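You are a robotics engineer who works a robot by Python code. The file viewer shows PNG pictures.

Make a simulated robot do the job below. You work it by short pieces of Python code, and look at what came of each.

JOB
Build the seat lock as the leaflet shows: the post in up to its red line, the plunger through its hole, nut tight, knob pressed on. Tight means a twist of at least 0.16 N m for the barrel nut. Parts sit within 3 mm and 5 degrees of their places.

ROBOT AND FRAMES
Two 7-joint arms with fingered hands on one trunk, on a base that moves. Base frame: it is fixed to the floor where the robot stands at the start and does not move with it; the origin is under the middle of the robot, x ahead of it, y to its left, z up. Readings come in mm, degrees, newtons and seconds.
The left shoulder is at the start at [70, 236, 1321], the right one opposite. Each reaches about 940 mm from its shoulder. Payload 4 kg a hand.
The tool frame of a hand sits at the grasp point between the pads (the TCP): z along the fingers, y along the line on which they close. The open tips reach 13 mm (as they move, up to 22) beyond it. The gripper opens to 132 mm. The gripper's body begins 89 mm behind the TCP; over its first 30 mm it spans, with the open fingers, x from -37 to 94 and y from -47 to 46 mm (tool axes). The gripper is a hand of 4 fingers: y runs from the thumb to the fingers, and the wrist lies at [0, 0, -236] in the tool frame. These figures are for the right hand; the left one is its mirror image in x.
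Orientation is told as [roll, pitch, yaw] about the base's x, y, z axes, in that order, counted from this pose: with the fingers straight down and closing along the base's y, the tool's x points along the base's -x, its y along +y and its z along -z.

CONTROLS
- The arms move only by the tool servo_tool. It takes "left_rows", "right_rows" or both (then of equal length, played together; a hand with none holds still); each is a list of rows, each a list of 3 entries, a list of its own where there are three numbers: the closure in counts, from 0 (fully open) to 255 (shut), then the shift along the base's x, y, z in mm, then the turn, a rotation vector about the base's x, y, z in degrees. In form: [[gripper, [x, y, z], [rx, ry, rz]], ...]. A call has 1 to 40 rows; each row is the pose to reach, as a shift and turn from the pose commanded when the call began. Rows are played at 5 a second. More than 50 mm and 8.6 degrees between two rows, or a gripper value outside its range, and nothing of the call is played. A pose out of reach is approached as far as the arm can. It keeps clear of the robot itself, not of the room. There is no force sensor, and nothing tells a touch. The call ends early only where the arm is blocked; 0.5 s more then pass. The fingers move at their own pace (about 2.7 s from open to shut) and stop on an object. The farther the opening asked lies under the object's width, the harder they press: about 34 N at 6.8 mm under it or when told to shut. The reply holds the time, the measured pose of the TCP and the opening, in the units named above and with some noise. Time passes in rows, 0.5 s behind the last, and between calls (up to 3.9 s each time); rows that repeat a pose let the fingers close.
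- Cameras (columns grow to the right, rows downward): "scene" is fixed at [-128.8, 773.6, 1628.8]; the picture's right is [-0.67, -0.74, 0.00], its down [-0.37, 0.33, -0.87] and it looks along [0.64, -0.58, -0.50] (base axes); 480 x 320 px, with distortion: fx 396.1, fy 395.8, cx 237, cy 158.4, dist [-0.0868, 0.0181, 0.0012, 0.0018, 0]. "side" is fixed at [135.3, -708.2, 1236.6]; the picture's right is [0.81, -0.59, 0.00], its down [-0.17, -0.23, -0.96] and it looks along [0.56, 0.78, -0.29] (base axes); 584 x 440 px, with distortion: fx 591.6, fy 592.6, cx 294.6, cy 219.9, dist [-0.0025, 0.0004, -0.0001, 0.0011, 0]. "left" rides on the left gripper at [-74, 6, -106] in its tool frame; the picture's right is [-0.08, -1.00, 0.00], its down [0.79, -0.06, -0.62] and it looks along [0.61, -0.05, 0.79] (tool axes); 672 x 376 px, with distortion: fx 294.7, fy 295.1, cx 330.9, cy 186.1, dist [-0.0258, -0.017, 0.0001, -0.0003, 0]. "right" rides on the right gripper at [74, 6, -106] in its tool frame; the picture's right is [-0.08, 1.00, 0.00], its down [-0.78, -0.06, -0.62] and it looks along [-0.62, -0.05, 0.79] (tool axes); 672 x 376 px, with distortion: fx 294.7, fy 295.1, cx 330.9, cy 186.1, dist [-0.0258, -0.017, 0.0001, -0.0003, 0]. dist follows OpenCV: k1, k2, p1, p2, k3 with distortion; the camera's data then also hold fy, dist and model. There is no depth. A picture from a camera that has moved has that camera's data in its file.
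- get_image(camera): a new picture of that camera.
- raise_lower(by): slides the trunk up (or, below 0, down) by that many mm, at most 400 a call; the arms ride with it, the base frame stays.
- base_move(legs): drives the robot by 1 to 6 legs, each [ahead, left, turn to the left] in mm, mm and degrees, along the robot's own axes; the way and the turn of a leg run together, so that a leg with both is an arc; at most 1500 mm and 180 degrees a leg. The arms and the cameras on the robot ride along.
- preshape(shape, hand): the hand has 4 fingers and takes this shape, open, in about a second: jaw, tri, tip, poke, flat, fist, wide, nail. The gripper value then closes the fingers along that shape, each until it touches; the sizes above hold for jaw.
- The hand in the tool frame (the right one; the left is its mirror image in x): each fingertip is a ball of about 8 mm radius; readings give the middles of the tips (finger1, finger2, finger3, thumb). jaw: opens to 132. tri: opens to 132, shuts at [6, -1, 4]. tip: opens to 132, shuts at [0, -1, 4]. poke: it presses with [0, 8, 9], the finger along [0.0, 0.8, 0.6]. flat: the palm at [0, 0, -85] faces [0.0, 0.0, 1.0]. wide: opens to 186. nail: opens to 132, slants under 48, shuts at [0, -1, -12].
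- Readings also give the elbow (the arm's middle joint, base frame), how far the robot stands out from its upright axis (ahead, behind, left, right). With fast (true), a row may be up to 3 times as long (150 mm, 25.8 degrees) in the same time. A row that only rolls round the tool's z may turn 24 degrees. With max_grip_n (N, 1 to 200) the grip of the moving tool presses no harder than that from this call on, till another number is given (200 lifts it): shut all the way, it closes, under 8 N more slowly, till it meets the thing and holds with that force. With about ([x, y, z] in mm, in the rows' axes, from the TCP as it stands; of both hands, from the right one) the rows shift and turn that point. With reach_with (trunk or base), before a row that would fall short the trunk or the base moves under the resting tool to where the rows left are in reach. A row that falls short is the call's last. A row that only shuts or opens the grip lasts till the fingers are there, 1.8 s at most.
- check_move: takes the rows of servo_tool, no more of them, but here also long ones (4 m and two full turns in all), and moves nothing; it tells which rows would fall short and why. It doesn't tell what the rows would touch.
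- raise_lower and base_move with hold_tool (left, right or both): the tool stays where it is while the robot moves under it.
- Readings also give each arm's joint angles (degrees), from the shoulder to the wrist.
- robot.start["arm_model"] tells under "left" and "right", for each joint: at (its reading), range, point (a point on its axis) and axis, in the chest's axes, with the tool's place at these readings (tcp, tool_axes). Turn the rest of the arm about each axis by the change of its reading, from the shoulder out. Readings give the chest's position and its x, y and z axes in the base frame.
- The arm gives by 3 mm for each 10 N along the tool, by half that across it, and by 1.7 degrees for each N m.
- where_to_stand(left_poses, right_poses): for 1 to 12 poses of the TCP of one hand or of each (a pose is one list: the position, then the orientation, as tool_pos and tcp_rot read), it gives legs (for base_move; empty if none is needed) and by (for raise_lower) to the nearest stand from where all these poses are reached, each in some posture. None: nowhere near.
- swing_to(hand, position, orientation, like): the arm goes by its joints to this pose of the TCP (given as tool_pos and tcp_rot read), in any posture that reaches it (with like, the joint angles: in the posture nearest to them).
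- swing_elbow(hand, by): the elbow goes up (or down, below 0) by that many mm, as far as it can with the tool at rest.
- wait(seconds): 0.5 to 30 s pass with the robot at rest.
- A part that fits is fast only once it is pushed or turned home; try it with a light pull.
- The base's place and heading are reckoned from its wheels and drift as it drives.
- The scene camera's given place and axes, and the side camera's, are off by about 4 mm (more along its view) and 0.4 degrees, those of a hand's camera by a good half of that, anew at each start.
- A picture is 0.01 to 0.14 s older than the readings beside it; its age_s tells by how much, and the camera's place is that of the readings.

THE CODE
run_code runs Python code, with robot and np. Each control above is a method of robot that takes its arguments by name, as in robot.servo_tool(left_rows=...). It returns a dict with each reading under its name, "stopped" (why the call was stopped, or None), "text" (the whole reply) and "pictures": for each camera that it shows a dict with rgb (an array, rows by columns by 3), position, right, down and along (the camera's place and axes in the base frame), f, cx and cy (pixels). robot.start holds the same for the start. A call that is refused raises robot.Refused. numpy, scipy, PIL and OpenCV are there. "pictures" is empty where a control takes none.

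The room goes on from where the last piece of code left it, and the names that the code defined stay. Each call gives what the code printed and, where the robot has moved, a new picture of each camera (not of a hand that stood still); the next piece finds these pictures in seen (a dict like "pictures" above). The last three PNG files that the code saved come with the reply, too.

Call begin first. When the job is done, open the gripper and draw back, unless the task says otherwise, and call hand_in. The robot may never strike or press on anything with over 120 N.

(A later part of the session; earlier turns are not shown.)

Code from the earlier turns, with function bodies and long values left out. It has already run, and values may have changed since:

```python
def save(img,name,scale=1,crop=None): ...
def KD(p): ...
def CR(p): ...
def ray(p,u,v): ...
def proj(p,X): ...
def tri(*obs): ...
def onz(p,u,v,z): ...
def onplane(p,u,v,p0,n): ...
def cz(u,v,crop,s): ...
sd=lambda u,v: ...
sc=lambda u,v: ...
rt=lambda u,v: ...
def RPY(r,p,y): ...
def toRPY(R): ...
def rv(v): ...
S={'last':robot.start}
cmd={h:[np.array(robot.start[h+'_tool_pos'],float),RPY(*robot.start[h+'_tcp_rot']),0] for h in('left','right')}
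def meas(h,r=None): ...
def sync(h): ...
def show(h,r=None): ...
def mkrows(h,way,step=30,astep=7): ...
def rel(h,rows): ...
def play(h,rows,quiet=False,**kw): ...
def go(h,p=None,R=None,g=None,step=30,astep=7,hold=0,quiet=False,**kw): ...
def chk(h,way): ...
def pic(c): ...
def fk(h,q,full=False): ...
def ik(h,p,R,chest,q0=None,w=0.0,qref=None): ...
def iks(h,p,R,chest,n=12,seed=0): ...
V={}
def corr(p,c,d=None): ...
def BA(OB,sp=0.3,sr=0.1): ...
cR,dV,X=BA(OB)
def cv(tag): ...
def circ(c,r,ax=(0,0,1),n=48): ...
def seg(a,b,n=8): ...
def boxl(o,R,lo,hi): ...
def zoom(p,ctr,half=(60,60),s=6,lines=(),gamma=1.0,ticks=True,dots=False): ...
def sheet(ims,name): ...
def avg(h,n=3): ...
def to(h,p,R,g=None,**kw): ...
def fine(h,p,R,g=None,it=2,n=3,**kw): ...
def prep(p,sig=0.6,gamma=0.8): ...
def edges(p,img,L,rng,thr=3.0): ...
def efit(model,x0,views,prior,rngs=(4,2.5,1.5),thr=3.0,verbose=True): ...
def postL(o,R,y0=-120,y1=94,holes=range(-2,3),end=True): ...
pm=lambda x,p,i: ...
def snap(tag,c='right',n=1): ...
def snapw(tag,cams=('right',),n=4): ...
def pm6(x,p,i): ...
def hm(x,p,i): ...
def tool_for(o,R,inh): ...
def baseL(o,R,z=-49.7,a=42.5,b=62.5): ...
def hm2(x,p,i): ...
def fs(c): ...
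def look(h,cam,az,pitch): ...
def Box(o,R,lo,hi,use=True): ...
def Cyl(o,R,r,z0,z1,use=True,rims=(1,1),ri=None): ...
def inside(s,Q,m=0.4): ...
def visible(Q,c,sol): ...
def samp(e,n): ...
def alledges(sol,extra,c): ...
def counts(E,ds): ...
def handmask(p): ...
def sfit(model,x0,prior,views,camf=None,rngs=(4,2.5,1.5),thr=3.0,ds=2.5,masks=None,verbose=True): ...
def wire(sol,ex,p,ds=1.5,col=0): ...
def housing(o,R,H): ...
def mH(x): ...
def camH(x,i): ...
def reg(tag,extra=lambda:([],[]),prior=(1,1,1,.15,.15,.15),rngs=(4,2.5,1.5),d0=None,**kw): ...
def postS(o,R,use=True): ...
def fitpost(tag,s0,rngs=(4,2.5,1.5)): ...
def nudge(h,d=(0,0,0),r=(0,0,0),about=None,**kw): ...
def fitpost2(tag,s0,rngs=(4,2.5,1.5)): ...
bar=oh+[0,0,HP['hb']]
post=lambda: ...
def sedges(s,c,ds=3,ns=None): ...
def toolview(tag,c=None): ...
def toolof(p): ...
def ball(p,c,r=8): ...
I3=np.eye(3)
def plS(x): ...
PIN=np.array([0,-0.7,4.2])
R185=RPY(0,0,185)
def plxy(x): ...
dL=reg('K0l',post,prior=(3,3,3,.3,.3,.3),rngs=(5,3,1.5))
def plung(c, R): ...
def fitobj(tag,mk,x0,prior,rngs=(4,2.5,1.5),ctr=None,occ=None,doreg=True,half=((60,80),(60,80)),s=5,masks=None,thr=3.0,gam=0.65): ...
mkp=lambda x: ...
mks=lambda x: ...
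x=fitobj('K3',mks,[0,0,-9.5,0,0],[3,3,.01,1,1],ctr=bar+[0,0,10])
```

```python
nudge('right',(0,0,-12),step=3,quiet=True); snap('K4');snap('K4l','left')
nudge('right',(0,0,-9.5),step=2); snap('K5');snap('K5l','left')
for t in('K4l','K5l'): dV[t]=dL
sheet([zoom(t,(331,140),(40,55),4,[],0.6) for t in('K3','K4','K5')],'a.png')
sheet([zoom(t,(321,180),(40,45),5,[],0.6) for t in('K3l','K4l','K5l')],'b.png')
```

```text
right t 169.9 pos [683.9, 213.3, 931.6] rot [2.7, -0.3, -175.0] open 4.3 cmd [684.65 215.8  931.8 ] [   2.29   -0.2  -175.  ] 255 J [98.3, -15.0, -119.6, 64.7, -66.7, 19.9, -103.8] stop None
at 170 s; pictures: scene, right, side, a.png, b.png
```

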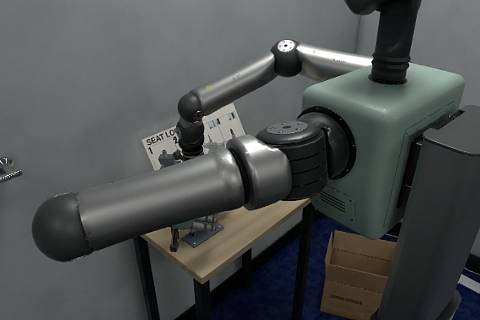

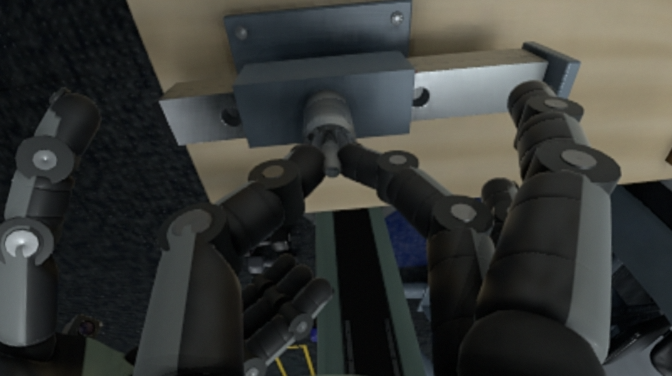

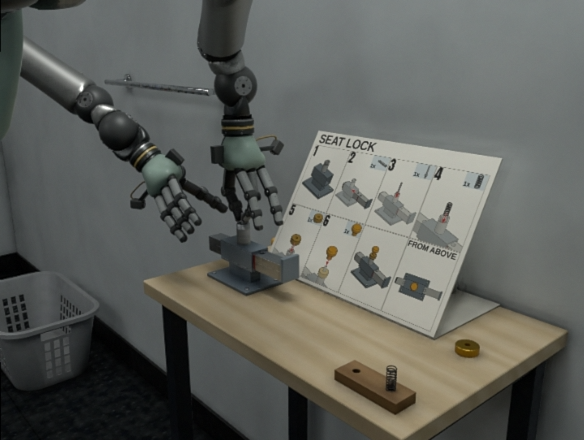

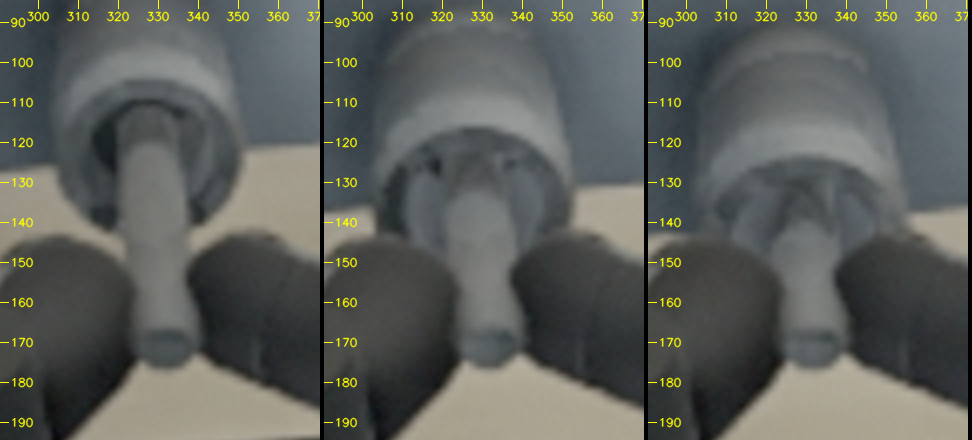

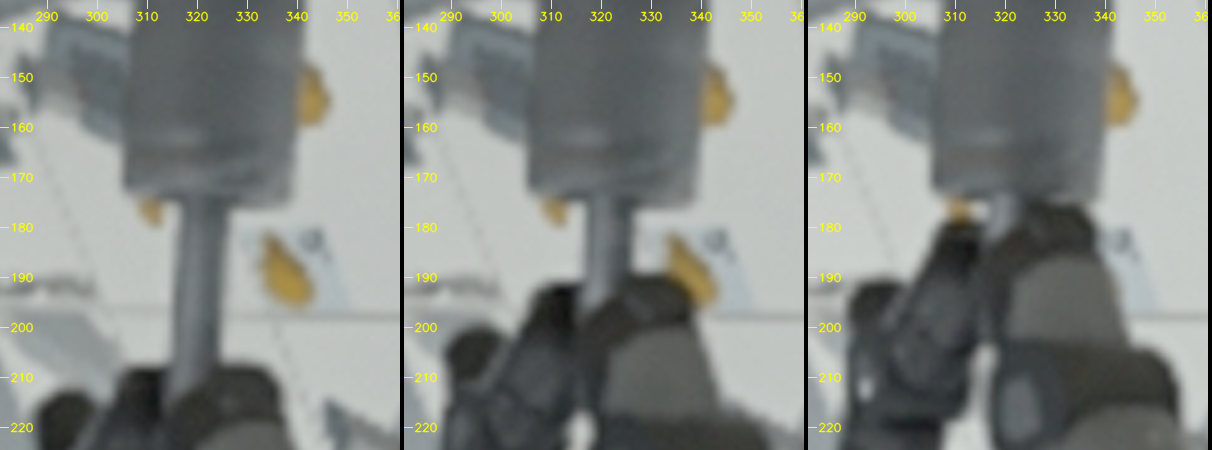

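```python
go('right',g=215,hold=3)
snap('K6');snap('K6l','left')
nudge('right',(0,0,45),step=8)
snap('K7');snap('K7l','left')
mkt=lambda x:([Cyl(bar+x[:3],rv([x[3],x[4],0]),3.85,-25,0,rims=(0,1))],[])
x=fitobj('K7',mkt,[0,0,19,0,0],[3,3,3,3,3],ctr=bar+[0,0,10],half=((45,45),(45,45)),s=8)
```

```text
right t 171.9 pos [683.9, 213.5, 932.0] rot [2.7, -0.3, -175.0] open 20.3 cmd [684.65 215.8  931.8 ] [   2.29   -0.2  -175.  ] 215 J [98.3, -15.0, -119.6, 64.7, -66.7, 19.9, -103.8] stop None
right t 173.5 pos [682.8, 213.4, 977.3] rot [2.7, -0.2, -174.9] open 20.3 cmd [684.65 215.8  976.8 ] [   2.29   -0.2  -175.  ] 215 J [103.0, -13.7, -116.6, 67.3, -69.6, 22.4, -103.5] stop None
fit [-0.33  0.24 19.58  0.49  0.5 ] n 92 med 0.2 
 sd [0.16 0.13 0.14 0.7  0.98]
at 173 s; pictures: scene, right, side, a.png
```

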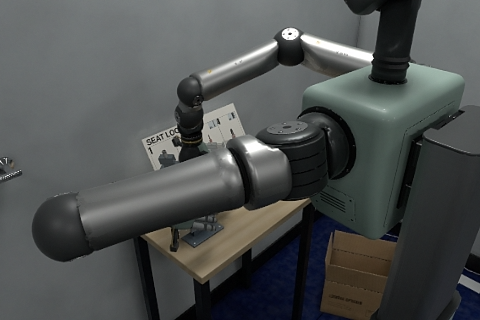

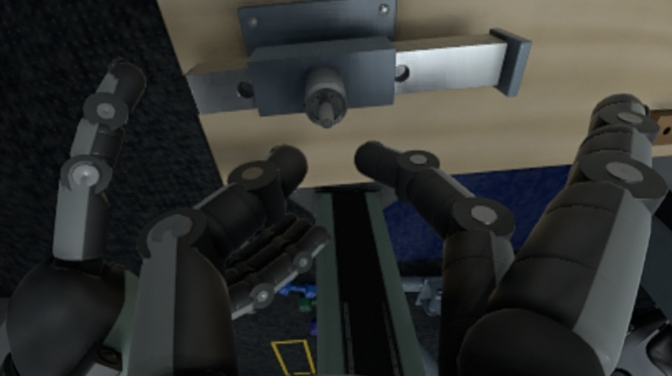

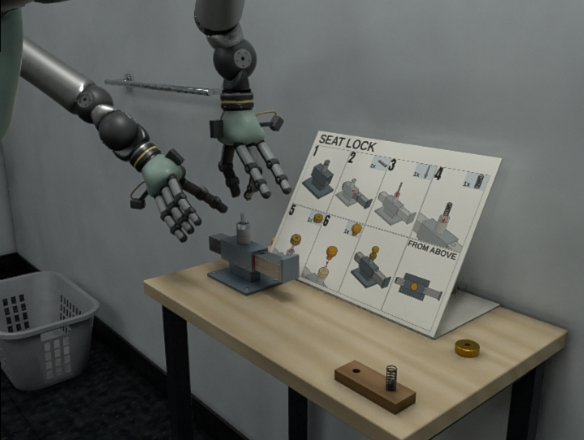

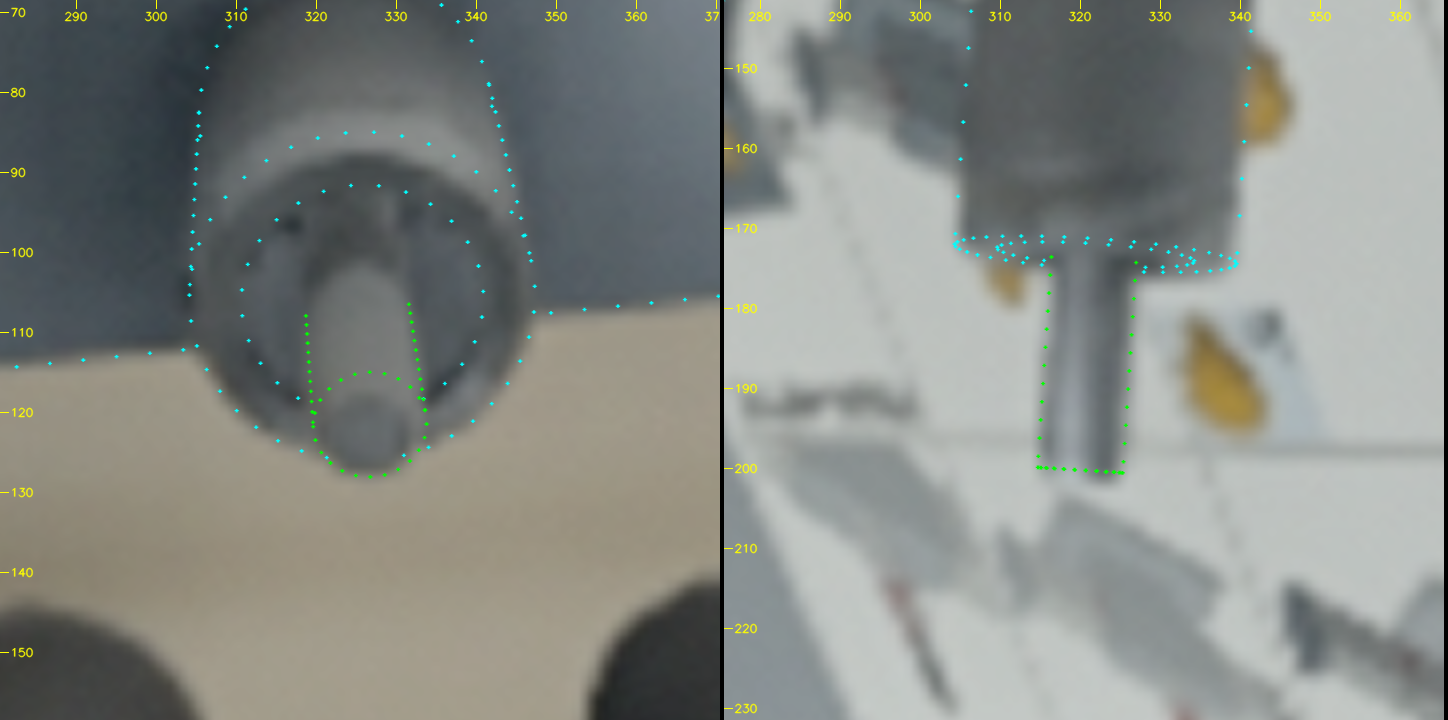

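```python
stem_top=20.3
to('right',(670,120,990),R185,185,step=20,quiet=True)
gp=np.array([622.8,-242.5,840])-R185@PIN
to('right',gp+[0,0,90],R185,quiet=True)
to('right',gp+[0,0,30],R185,step=15); snap('S0')
to('right',gp+[0,0,14],R185,step=8); snap('S1');snap('S1s','side')
def sprS(x): return [Cyl([x[0],x[1],0],I3,x[3],817.5,x[2])],[]
xs=sfit(sprS,[622.8,-242.5,846,6.5],[2,2,2,1],['P2','P4','P5','S0','S1','S1s'],rngs=(2.5,1.5),ds=1.5)
for t in('S0','S1'):
    a=sfit(sprS,xs,[2,2,.01,.01],[t],rngs=(2.5,1.5),ds=1.5,verbose=False); print(t,a[:2]-toolof(V[t])[0][:2],toolof(V[t])[0])
sheet([zoom(t,(622.8,-242.5,832),(40,45),5,wire(*sprS(xs),t),0.6,dots=True) for t in('S0','S1','S1s')],'a.png')
```

```text
right t 180.5 pos [621.9, -243.9, 874.9] rot [0.3, 0.1, -174.9] open 35.5 cmd [ 624.16 -241.6   874.4 ] [   0.2    -0.02 -175.  ] 185 J [98.3, 57.1, -124.6, 104.8, -62.2, -2.7, -139.5] stop None
right t 181.4 pos [623.1, -242.8, 857.8] rot [0.3, 0.0, -174.9] open 35.5 cmd [ 624.16 -241.6   858.4 ] [   0.2    -0.02 -175.  ] 185 J [96.1, 56.3, -124.9, 103.1, -60.2, -3.4, -140.3] stop None
fit [ 623.12 -241.77  847.47    6.6 ] n 572 med 0.37 
 sd [0.05 0.04 0.11 0.03]
S0 [ 1.41 -0.17] [ 622.76 -241.24  874.47]
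S1 [0.61 0.4 ] [ 622.65 -241.66  857.45]
at 181 s; pictures: scene, right, side, a.png
```

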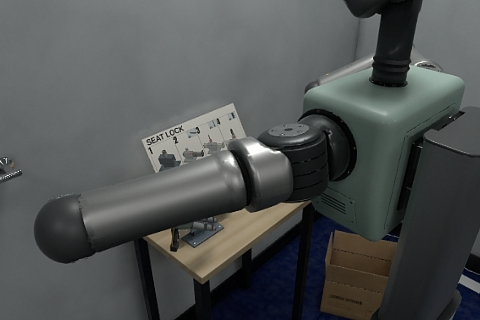

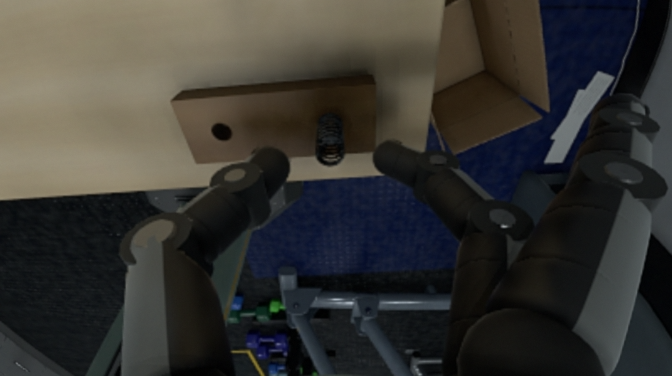

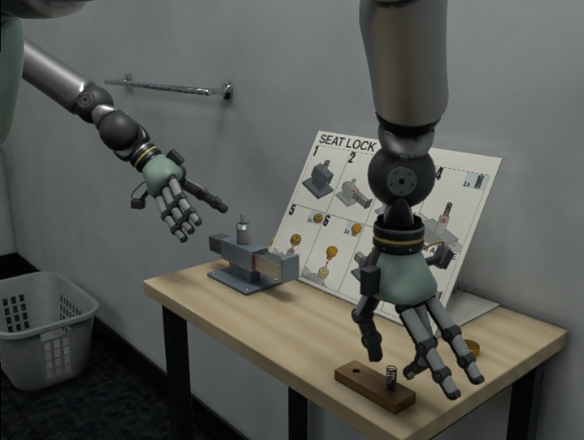

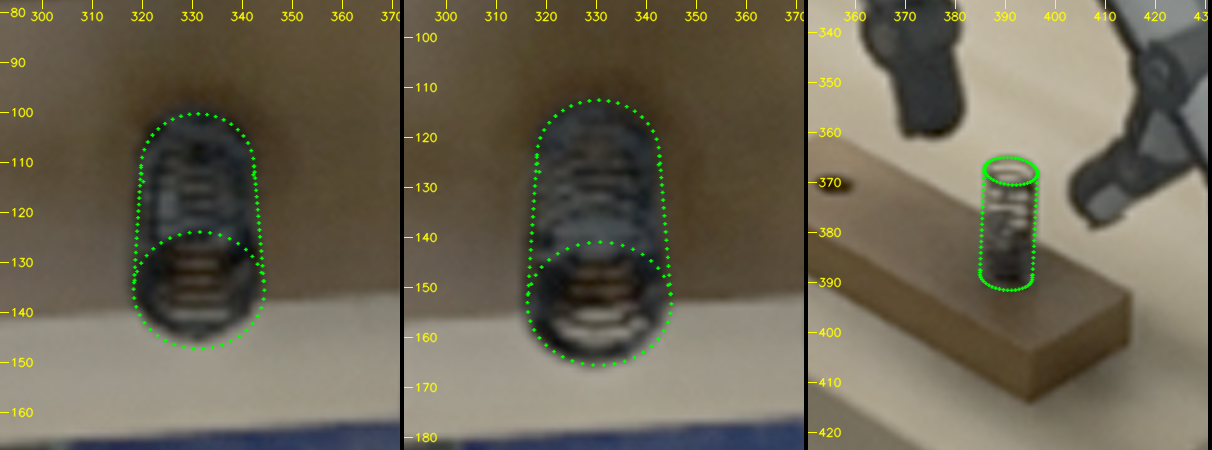

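```python
nudge('right',(0.6,-0.2,-13.5),step=5)
go('right',g=210,hold=1,quiet=True); snap('S2')
r=go('right',g=250,hold=8,max_grip_n=6);print(r['right_fingertips']); snap('S3')
nudge('right',(0,0,9),step=3); snap('S4');snap('S4s','side')
sheet([zoom(t,(331,140),(45,55),4,[],0.6) for t in('S2','S3','S4')]+[zoom('S4s',(622.8,-242.5,840),(35,35),6,[],0.7)],'a.png')
```

```text
right t 182.5 pos [623.9, -244.9, 844.7] rot [0.3, 0.1, -174.9] open 35.5 cmd [ 624.76 -241.8   844.9 ] [   0.2    -0.02 -175.  ] 185 J [94.3, 55.6, -125.1, 101.8, -58.7, -4.0, -140.9] stop None
right t 186.3 pos [623.7, -245.0, 844.7] rot [0.3, 0.1, -175.0] open 11.3 cmd [ 624.76 -241.8   844.9 ] [   0.2    -0.02 -175.  ] 250 J [94.3, 55.7, -125.1, 101.8, -58.7, -4.0, -140.9] stop None
[[23.3, 93.3, -4.8], [0.0, 12.6, 4.9], [-23.0, 90.4, -3.6], [0.4, -15.4, 2.3]]
right t 187.2 pos [623.2, -241.6, 855.0] rot [0.2, 0.1, -175.0] open 11.3 cmd [ 624.76 -241.8   853.9 ] [   0.2    -0.02 -175.  ] 250 J [95.4, 56.1, -124.7, 102.7, -59.8, -3.7, -140.4] stop None
at 187 s; pictures: scene, right, side, a.png
```

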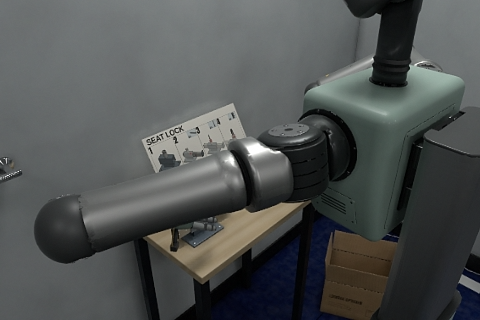

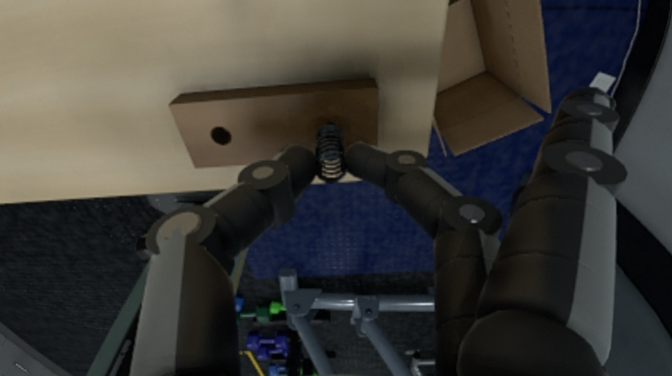

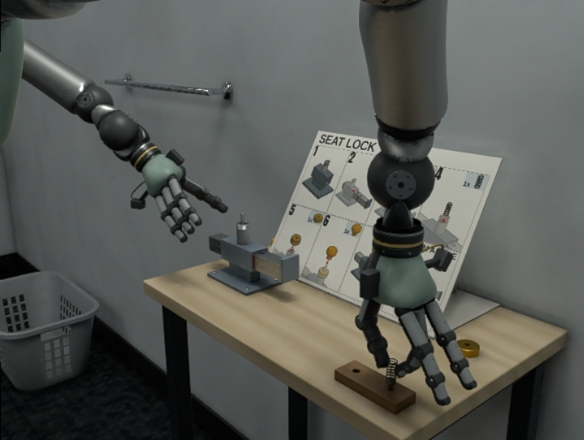

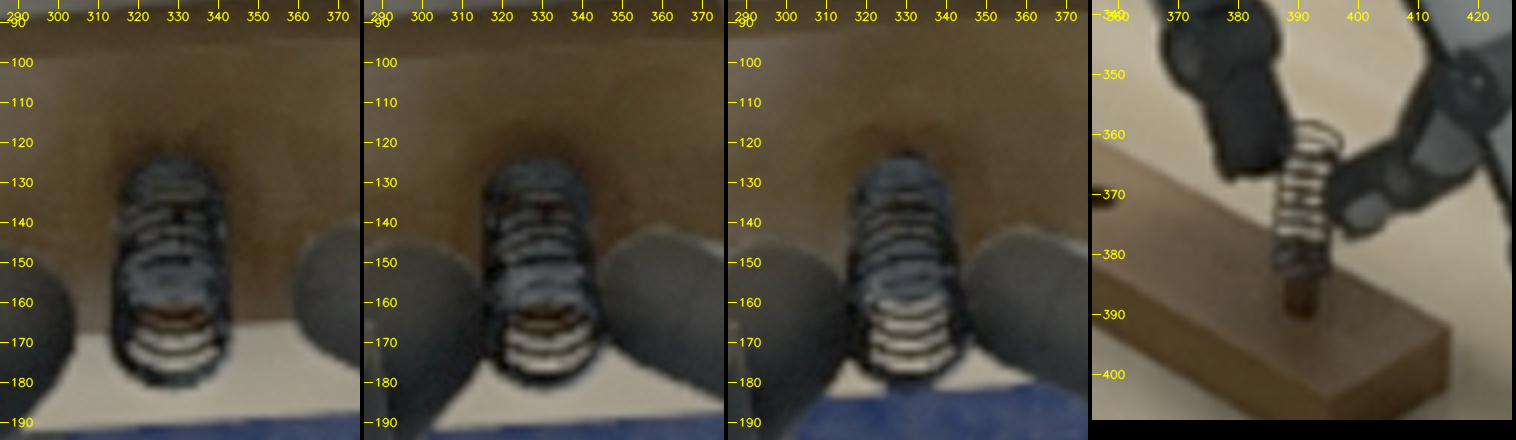

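```python
nudge('right',(0,0,16),step=3,quiet=True)
go('right',(628,-200,1000),step=15,quiet=True)
go('right',(680,150,1000),step=20,quiet=True)
go('right',(684.6,215.5,980),step=12)
snap('S5');snap('S5l','left')
stemS=[Cyl(bar+[-0.3,0.2,stem_top],I3,3.85,-25,0,rims=(0,1))]
mksp=lambda x:([Cyl(bar+x[:3],rv([x[3],x[4],0]),6.6,0,30)],[])
dV['S5l']=dL
reg('S5',post,prior=(1.5,1.5,1.5,.2,.2,.2))
sheet([zoom(t,bar+[0,0,35],(45,55),7,wire(mksp([0,0,36.5,0,0])[0]+stemS,[],t,ds=3),0.6,dots=True) for t in('S5','S5l')],'b.png')
x=fitobj('S5',mksp,[0,1,36.5,3,0],[3,3,3,4,4],ctr=bar+[0,0,35],occ=stemS,half=((45,55),(45,55)),s=7,doreg=False)
```

```text
right t 198.5 pos [684.5, 213.6, 979.6] rot [0.3, 0.0, -174.9] open 11.4 cmd [684.6 215.5 980. ] [   0.2    -0.02 -175.  ] 250 J [102.0, -10.5, -112.8, 69.3, -70.7, 19.5, -104.4] stop None
fit [-0.31 -0.21 -0.32 -0.28  0.24 -0.5 ] n 506 med 0.29 
 sd [0.35 0.27 0.18 0.06 0.08 0.04]
fit [-0.18  1.51 36.53  2.16  0.43] n 168 med 0.29 
 sd [0.13 0.08 0.11 0.32 0.39]
at 198 s; pictures: scene, right, side, b.png, a.png
```

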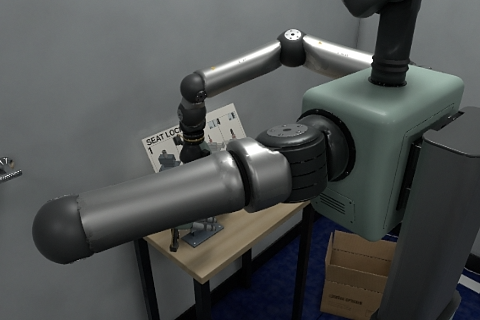

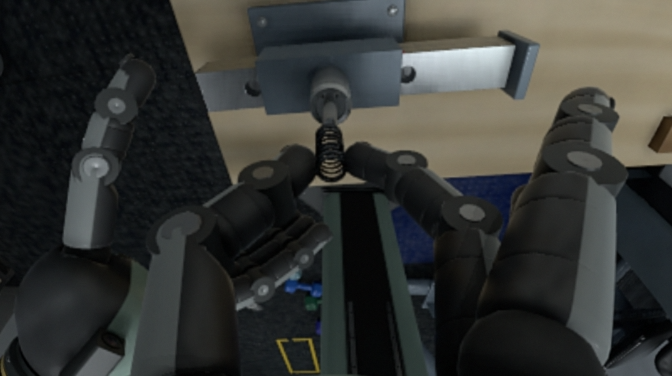

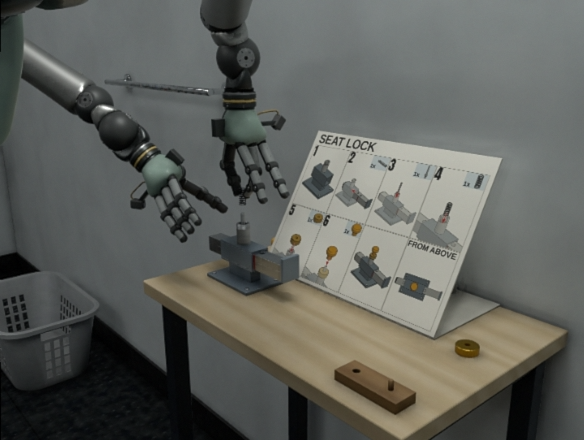

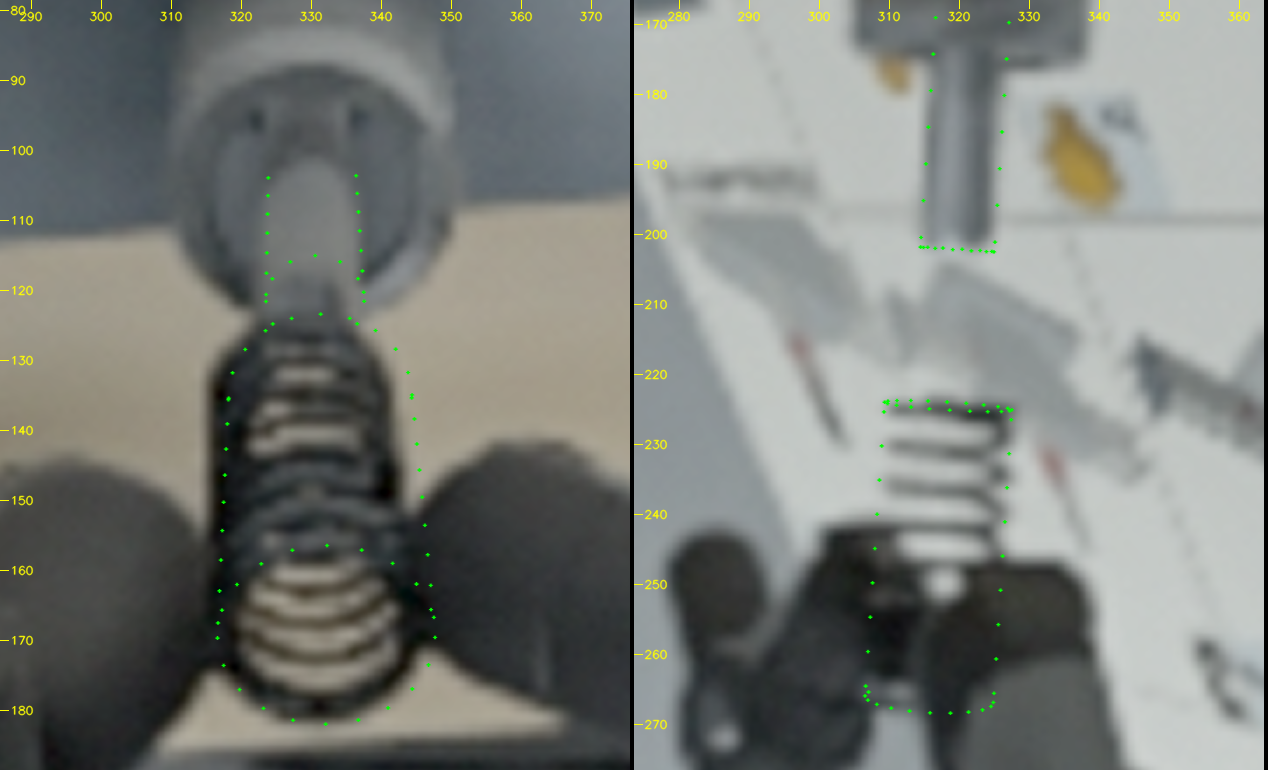

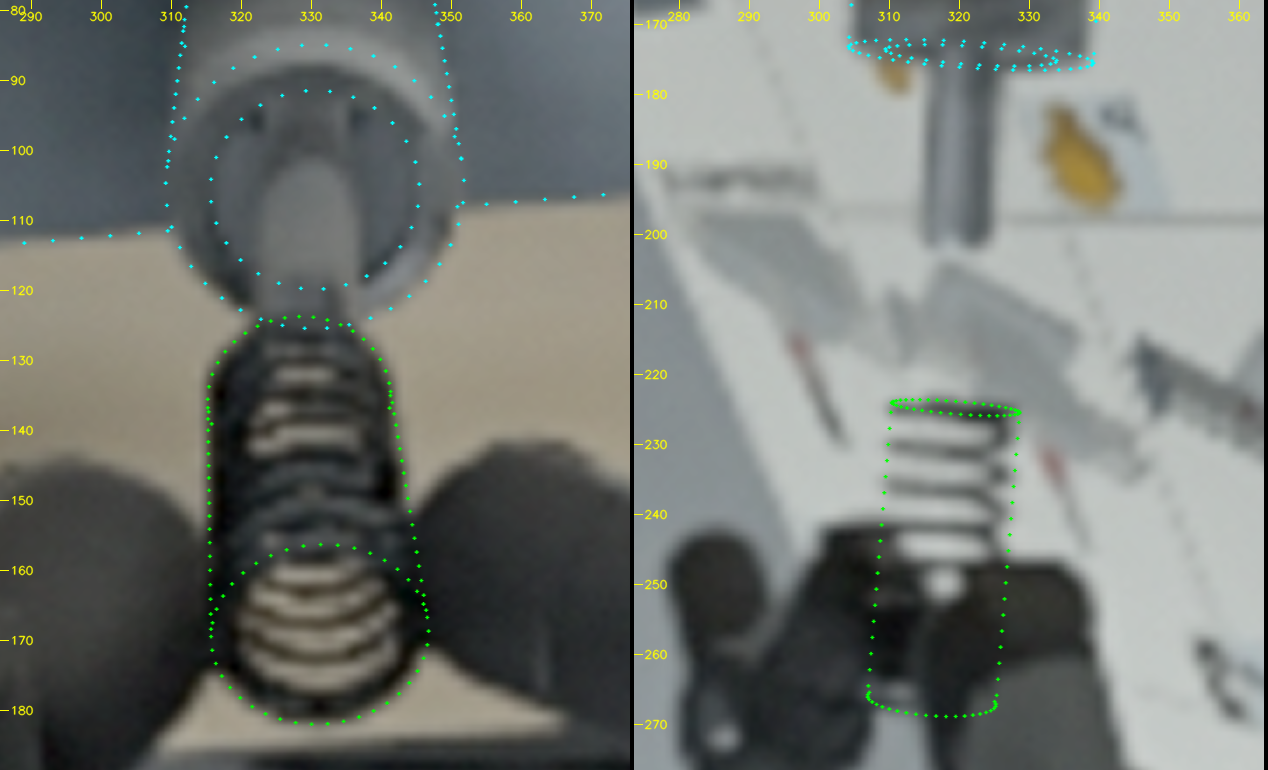

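```python
nudge('right',(0,-0.3,-12),(-1.8,0,0),about=bar+x[:3],step=4)
snap('S6');snap('S6l','left')
x=fitobj('S6',mksp,[-0.2,0,24.7,0.3,0.4],[3,3,3,2,2],ctr=bar+[0,0,25],occ=stemS,half=((40,45),(40,45)),s=8)
```

```text
right t 199.6 pos [683.3, 214.8, 969.2] rot [2.3, 0.0, -174.7] open 11.4 cmd [684.6  216.06 968.  ] [   1.99   -0.17 -175.  ] 250 J [101.2, -13.1, -114.5, 66.6, -71.2, 19.8, -104.9] stop None
fit [-0.11  1.5  25.4  -0.32  0.09] n 166 med 0.2 
 sd [0.14 0.08 0.08 0.29 0.36]
at 200 s; pictures: scene, right, side, a.png
```

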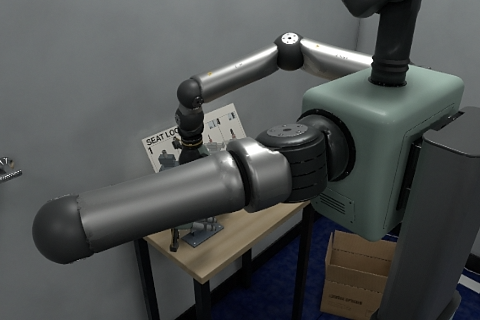

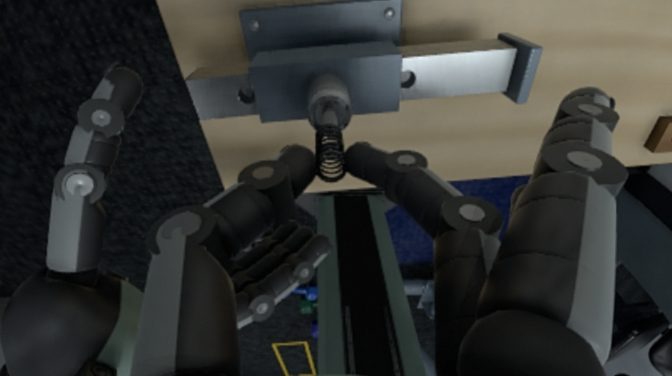

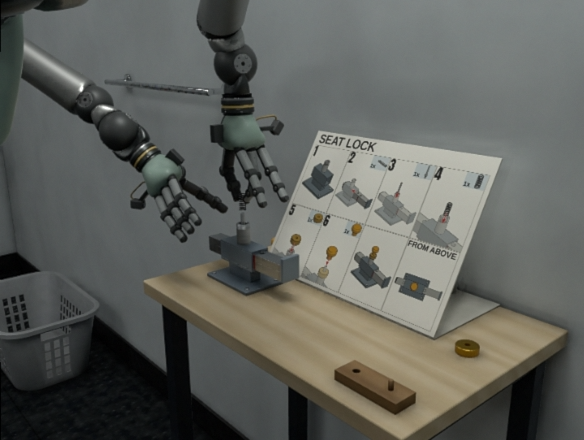

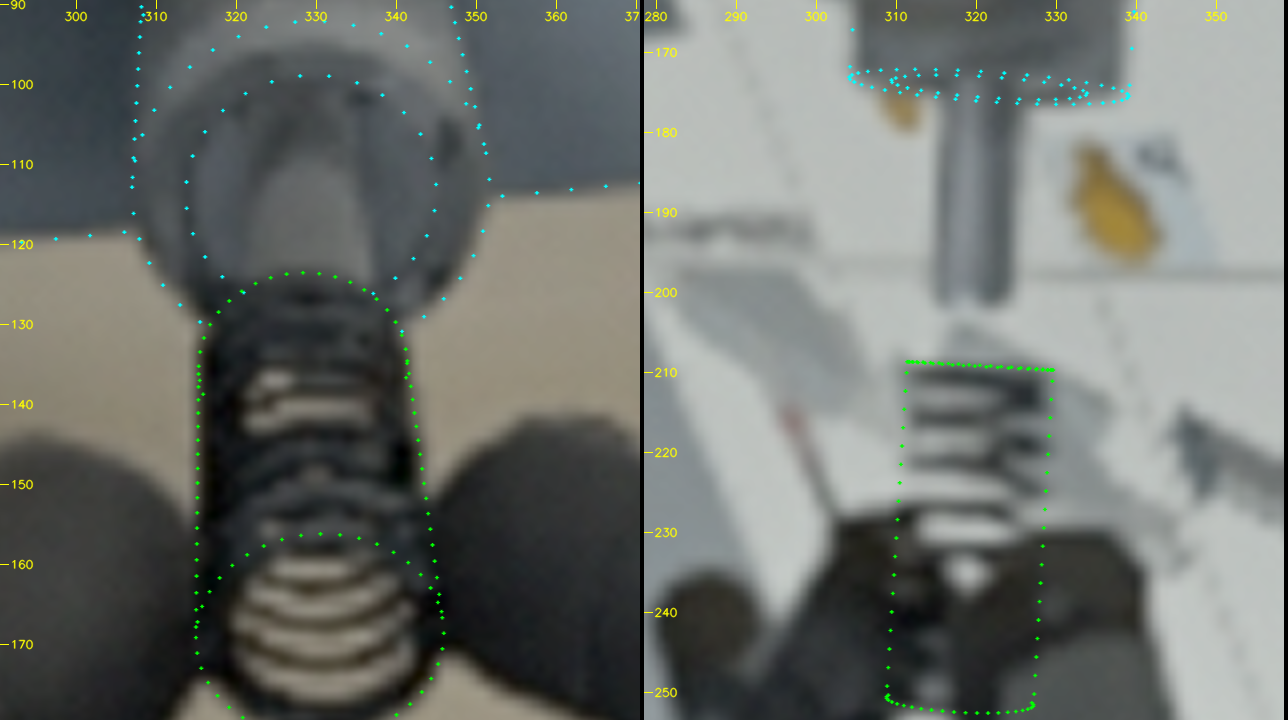

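```python
nudge('right',(-0.2,-1.1,-3.5),step=2)
snap('S7');snap('S7l','left')
x=fitobj('S7',mksp,[-0.2,0.4,22,0,0],[3,3,3,2,2],ctr=bar+[0,0,25],occ=stemS,half=((40,45),(40,45)),s=8)
```

```text
right t 200.3 pos [683.6, 213.6, 964.8] rot [2.3, 0.0, -174.7] open 11.4 cmd [684.4  214.96 964.5 ] [   1.99   -0.17 -175.  ] 250 J [100.8, -12.9, -114.6, 66.8, -70.9, 19.5, -104.9] stop None
fit [ 0.12  0.08 21.78 -0.04  0.12] n 170 med 0.21 
 sd [0.13 0.08 0.09 0.26 0.35]
at 200 s; pictures: scene, right, side, a.png
```

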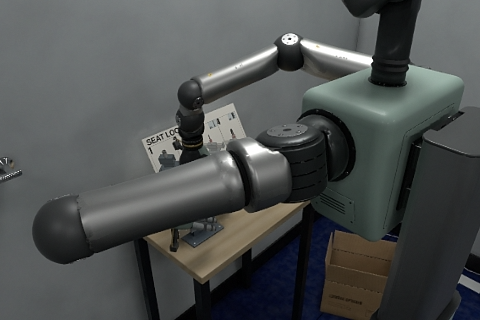

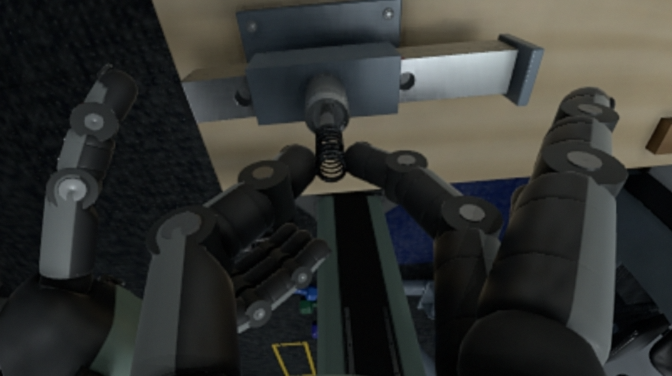

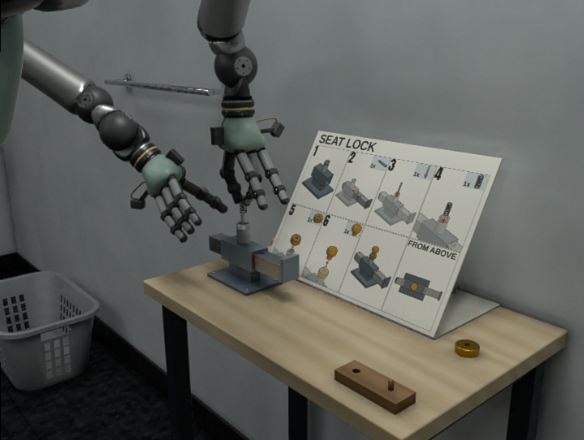

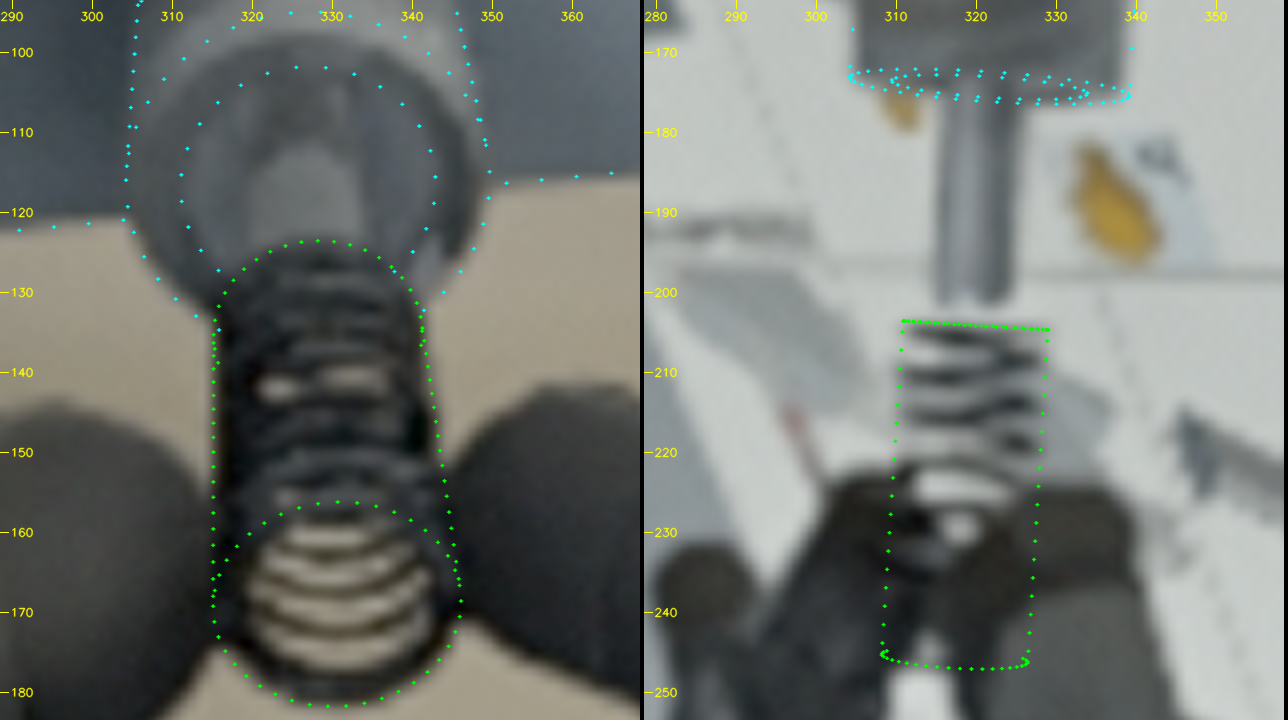

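```python
nudge('right',(-0.3,0.2,-10),step=2)
snap('S8');snap('S8l','left');dV['S8l']=dL
d=np.abs(V['S8']['rgb'][160:182,316:346].astype(float)-V['S7']['rgb'][160:182,316:346]).mean();print('change at the spring top',d)
sheet([zoom('S8',(331,140),(40,45),7,[],0.6),zoom('S8l',(321,200),(40,45),7,[],0.6)],'a.png')
```

```text
right t 201.9 pos [682.8, 213.6, 954.4] rot [2.3, 0.0, -174.7] open 11.4 cmd [684.1  215.16 954.5 ] [   1.99   -0.17 -175.  ] 250 J [99.9, -13.0, -115.2, 66.6, -70.3, 18.8, -104.7] stop None
change at the spring top 1.7186868686868686
at 202 s; pictures: scene, right, side, a.png
```

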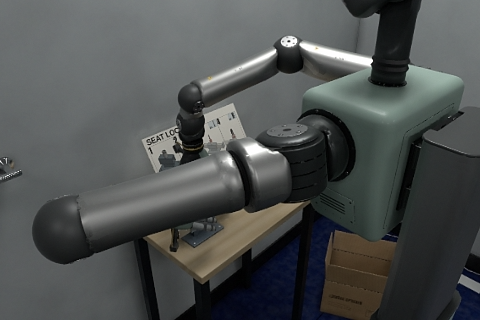

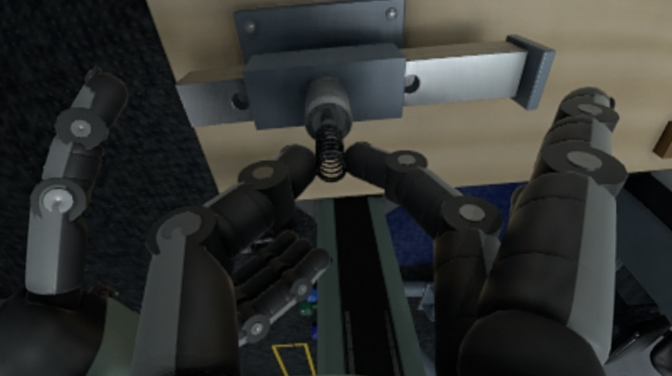

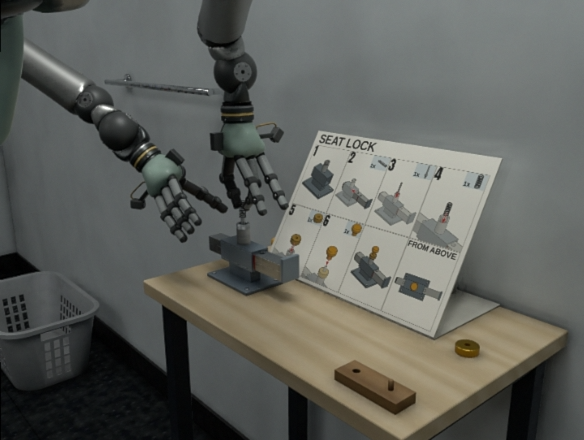

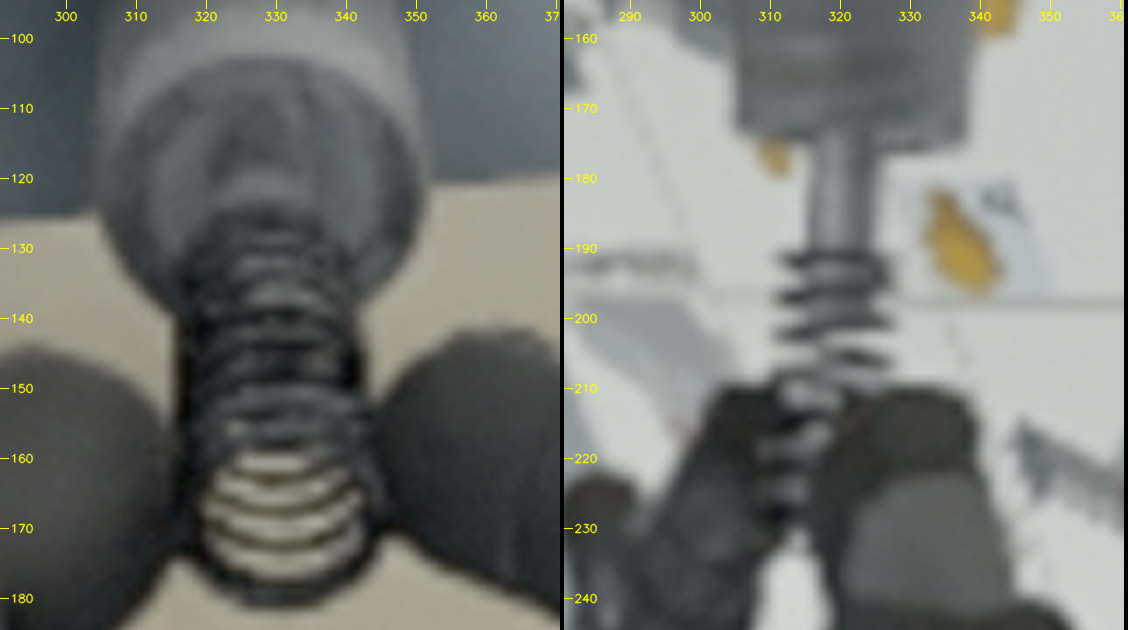

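```python
nudge('right',(0,0,-23),step=3)
snap('S9');snap('S9l','left')
go('right',g=200,hold=4)
nudge('right',(0,0,40),step=8)
snap('SA');snap('SAl','left')
sheet([zoom('S9',(331,140),(40,45),5,[],0.6),zoom('S9l',(321,180),(40,45),5,[],0.6)],'a.png')
sheet([zoom('SA',(328,115),(35,35),9,[],0.6),zoom('SAl',(321,180),(35,35),9,[],0.6)],'b.png')
```

```text
right t 203.8 pos [681.7, 213.7, 932.2] rot [2.3, 0.0, -174.7] open 11.4 cmd [684.1  215.16 931.5 ] [   1.99   -0.17 -175.  ] 250 J [97.4, -13.7, -116.8, 65.0, -68.7, 17.6, -105.0] stop None
right t 206.0 pos [681.4, 213.8, 932.2] rot [2.3, 0.0, -174.7] open 27.8 cmd [684.1  215.16 931.5 ] [   1.99   -0.17 -175.  ] 200 J [97.4, -13.7, -116.7, 65.1, -68.7, 17.5, -105.0] stop None
right t 207.5 pos [682.7, 214.5, 973.3] rot [2.3, 0.0, -174.7] open 27.8 cmd [684.1  215.16 971.5 ] [   1.99   -0.17 -175.  ] 200 J [101.6, -12.6, -114.0, 67.4, -71.5, 19.8, -104.6] stop None
at 207 s; pictures: scene, right, side, a.png, b.png
```

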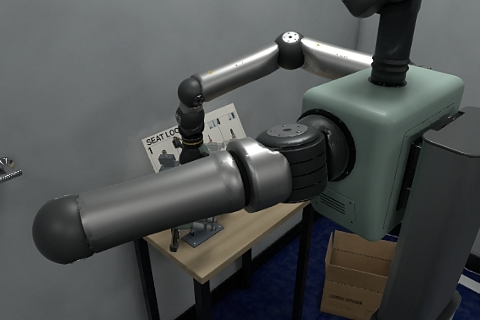

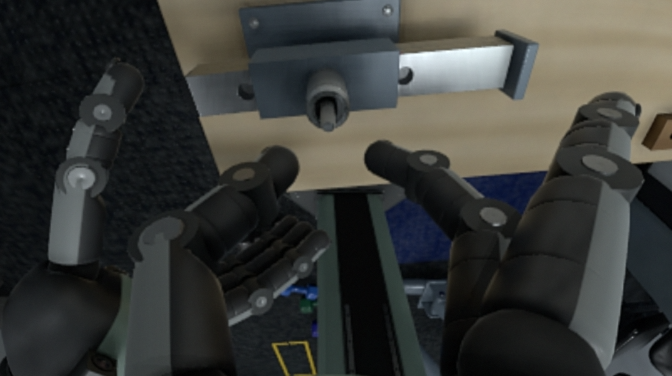

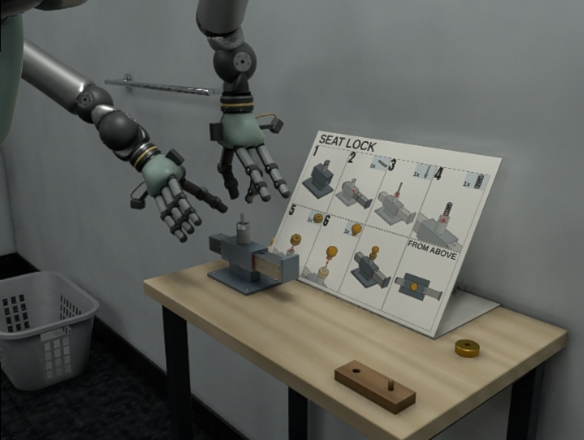

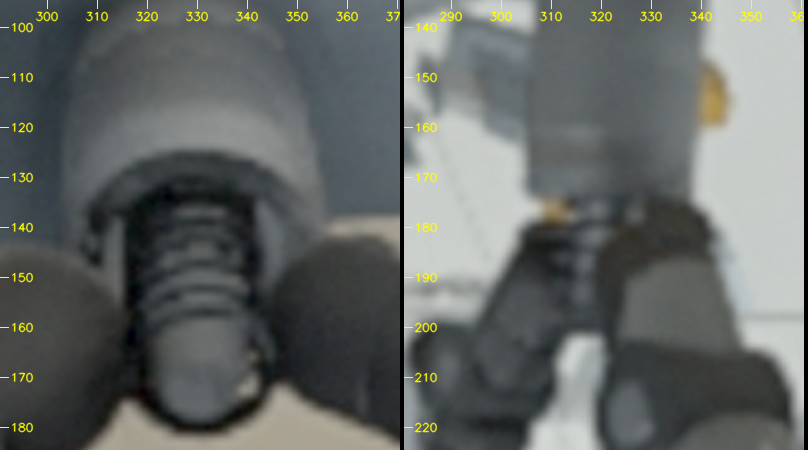

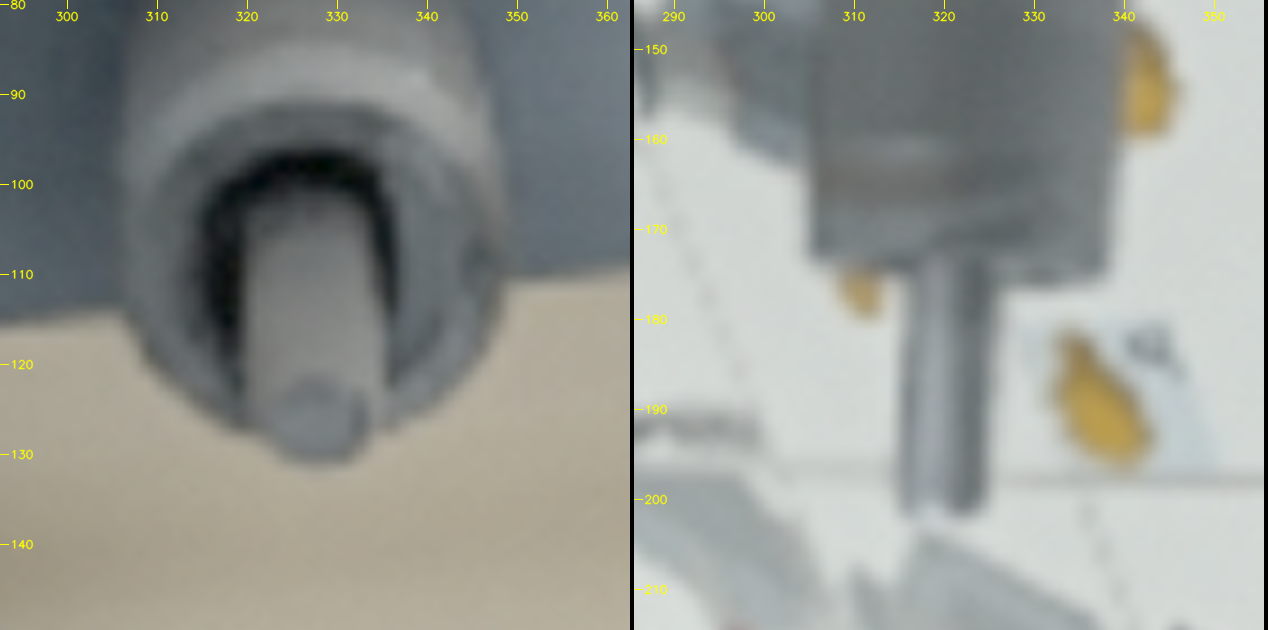

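```python
nudge('right',(0,-20,25),quiet=True)
to('right',(690,60,1000),RPY(0,0,140),step=25,quiet=True)
to('right',(720,-200,960),RPY(0,0,95),step=25,quiet=True)
r=robot.preshape(shape='tri',hand='right');S['last']=r;cmd['right'][2]=0
to('right',(740,-235,920),RPY(0,0,95),140,step=20,quiet=True); snap('N0')
to('right',(803,-225,860),RPY(0,0,95),step=15); snap('N1');snap('N1s','side')
def nutS(c,R,r=16.5,h=12,ri=4.4): return [Cyl(c,R,r,-h,0,ri=ri)],[]
mn=lambda x:nutS(x[:3],I3,x[3],x[2]-800.9,x[4])
xn=sfit(mn,[802.6,-220,813.2,16.5,4.4],[2,2,2,2,1],['P2','P4','P5','Q1','N0','N1','N1s'],rngs=(3,2,1.5),ds=2)
sheet([zoom(t,xn[:3],(40,40),5,wire(*mn(xn),t),0.7,dots=True) for t in('N0','N1','N1s')],'a.png')
```

```text
right t 217.5 pos [802.6, -223.7, 859.8] rot [0.2, 0.0, 95.4] open 59.6 cmd [ 804.3 -223.4  860.2] [ 0.02  0.2  95.  ] 140 J [89.9, 27.9, -124.3, 54.0, -61.1, 19.2, -64.2] stop None
fit [ 803.23 -220.23  812.16   17.43    3.92] n 1032 med 0.36 
 sd [0.05 0.05 0.1  0.03 0.08]
at 218 s; pictures: scene, right, side, a.png
```

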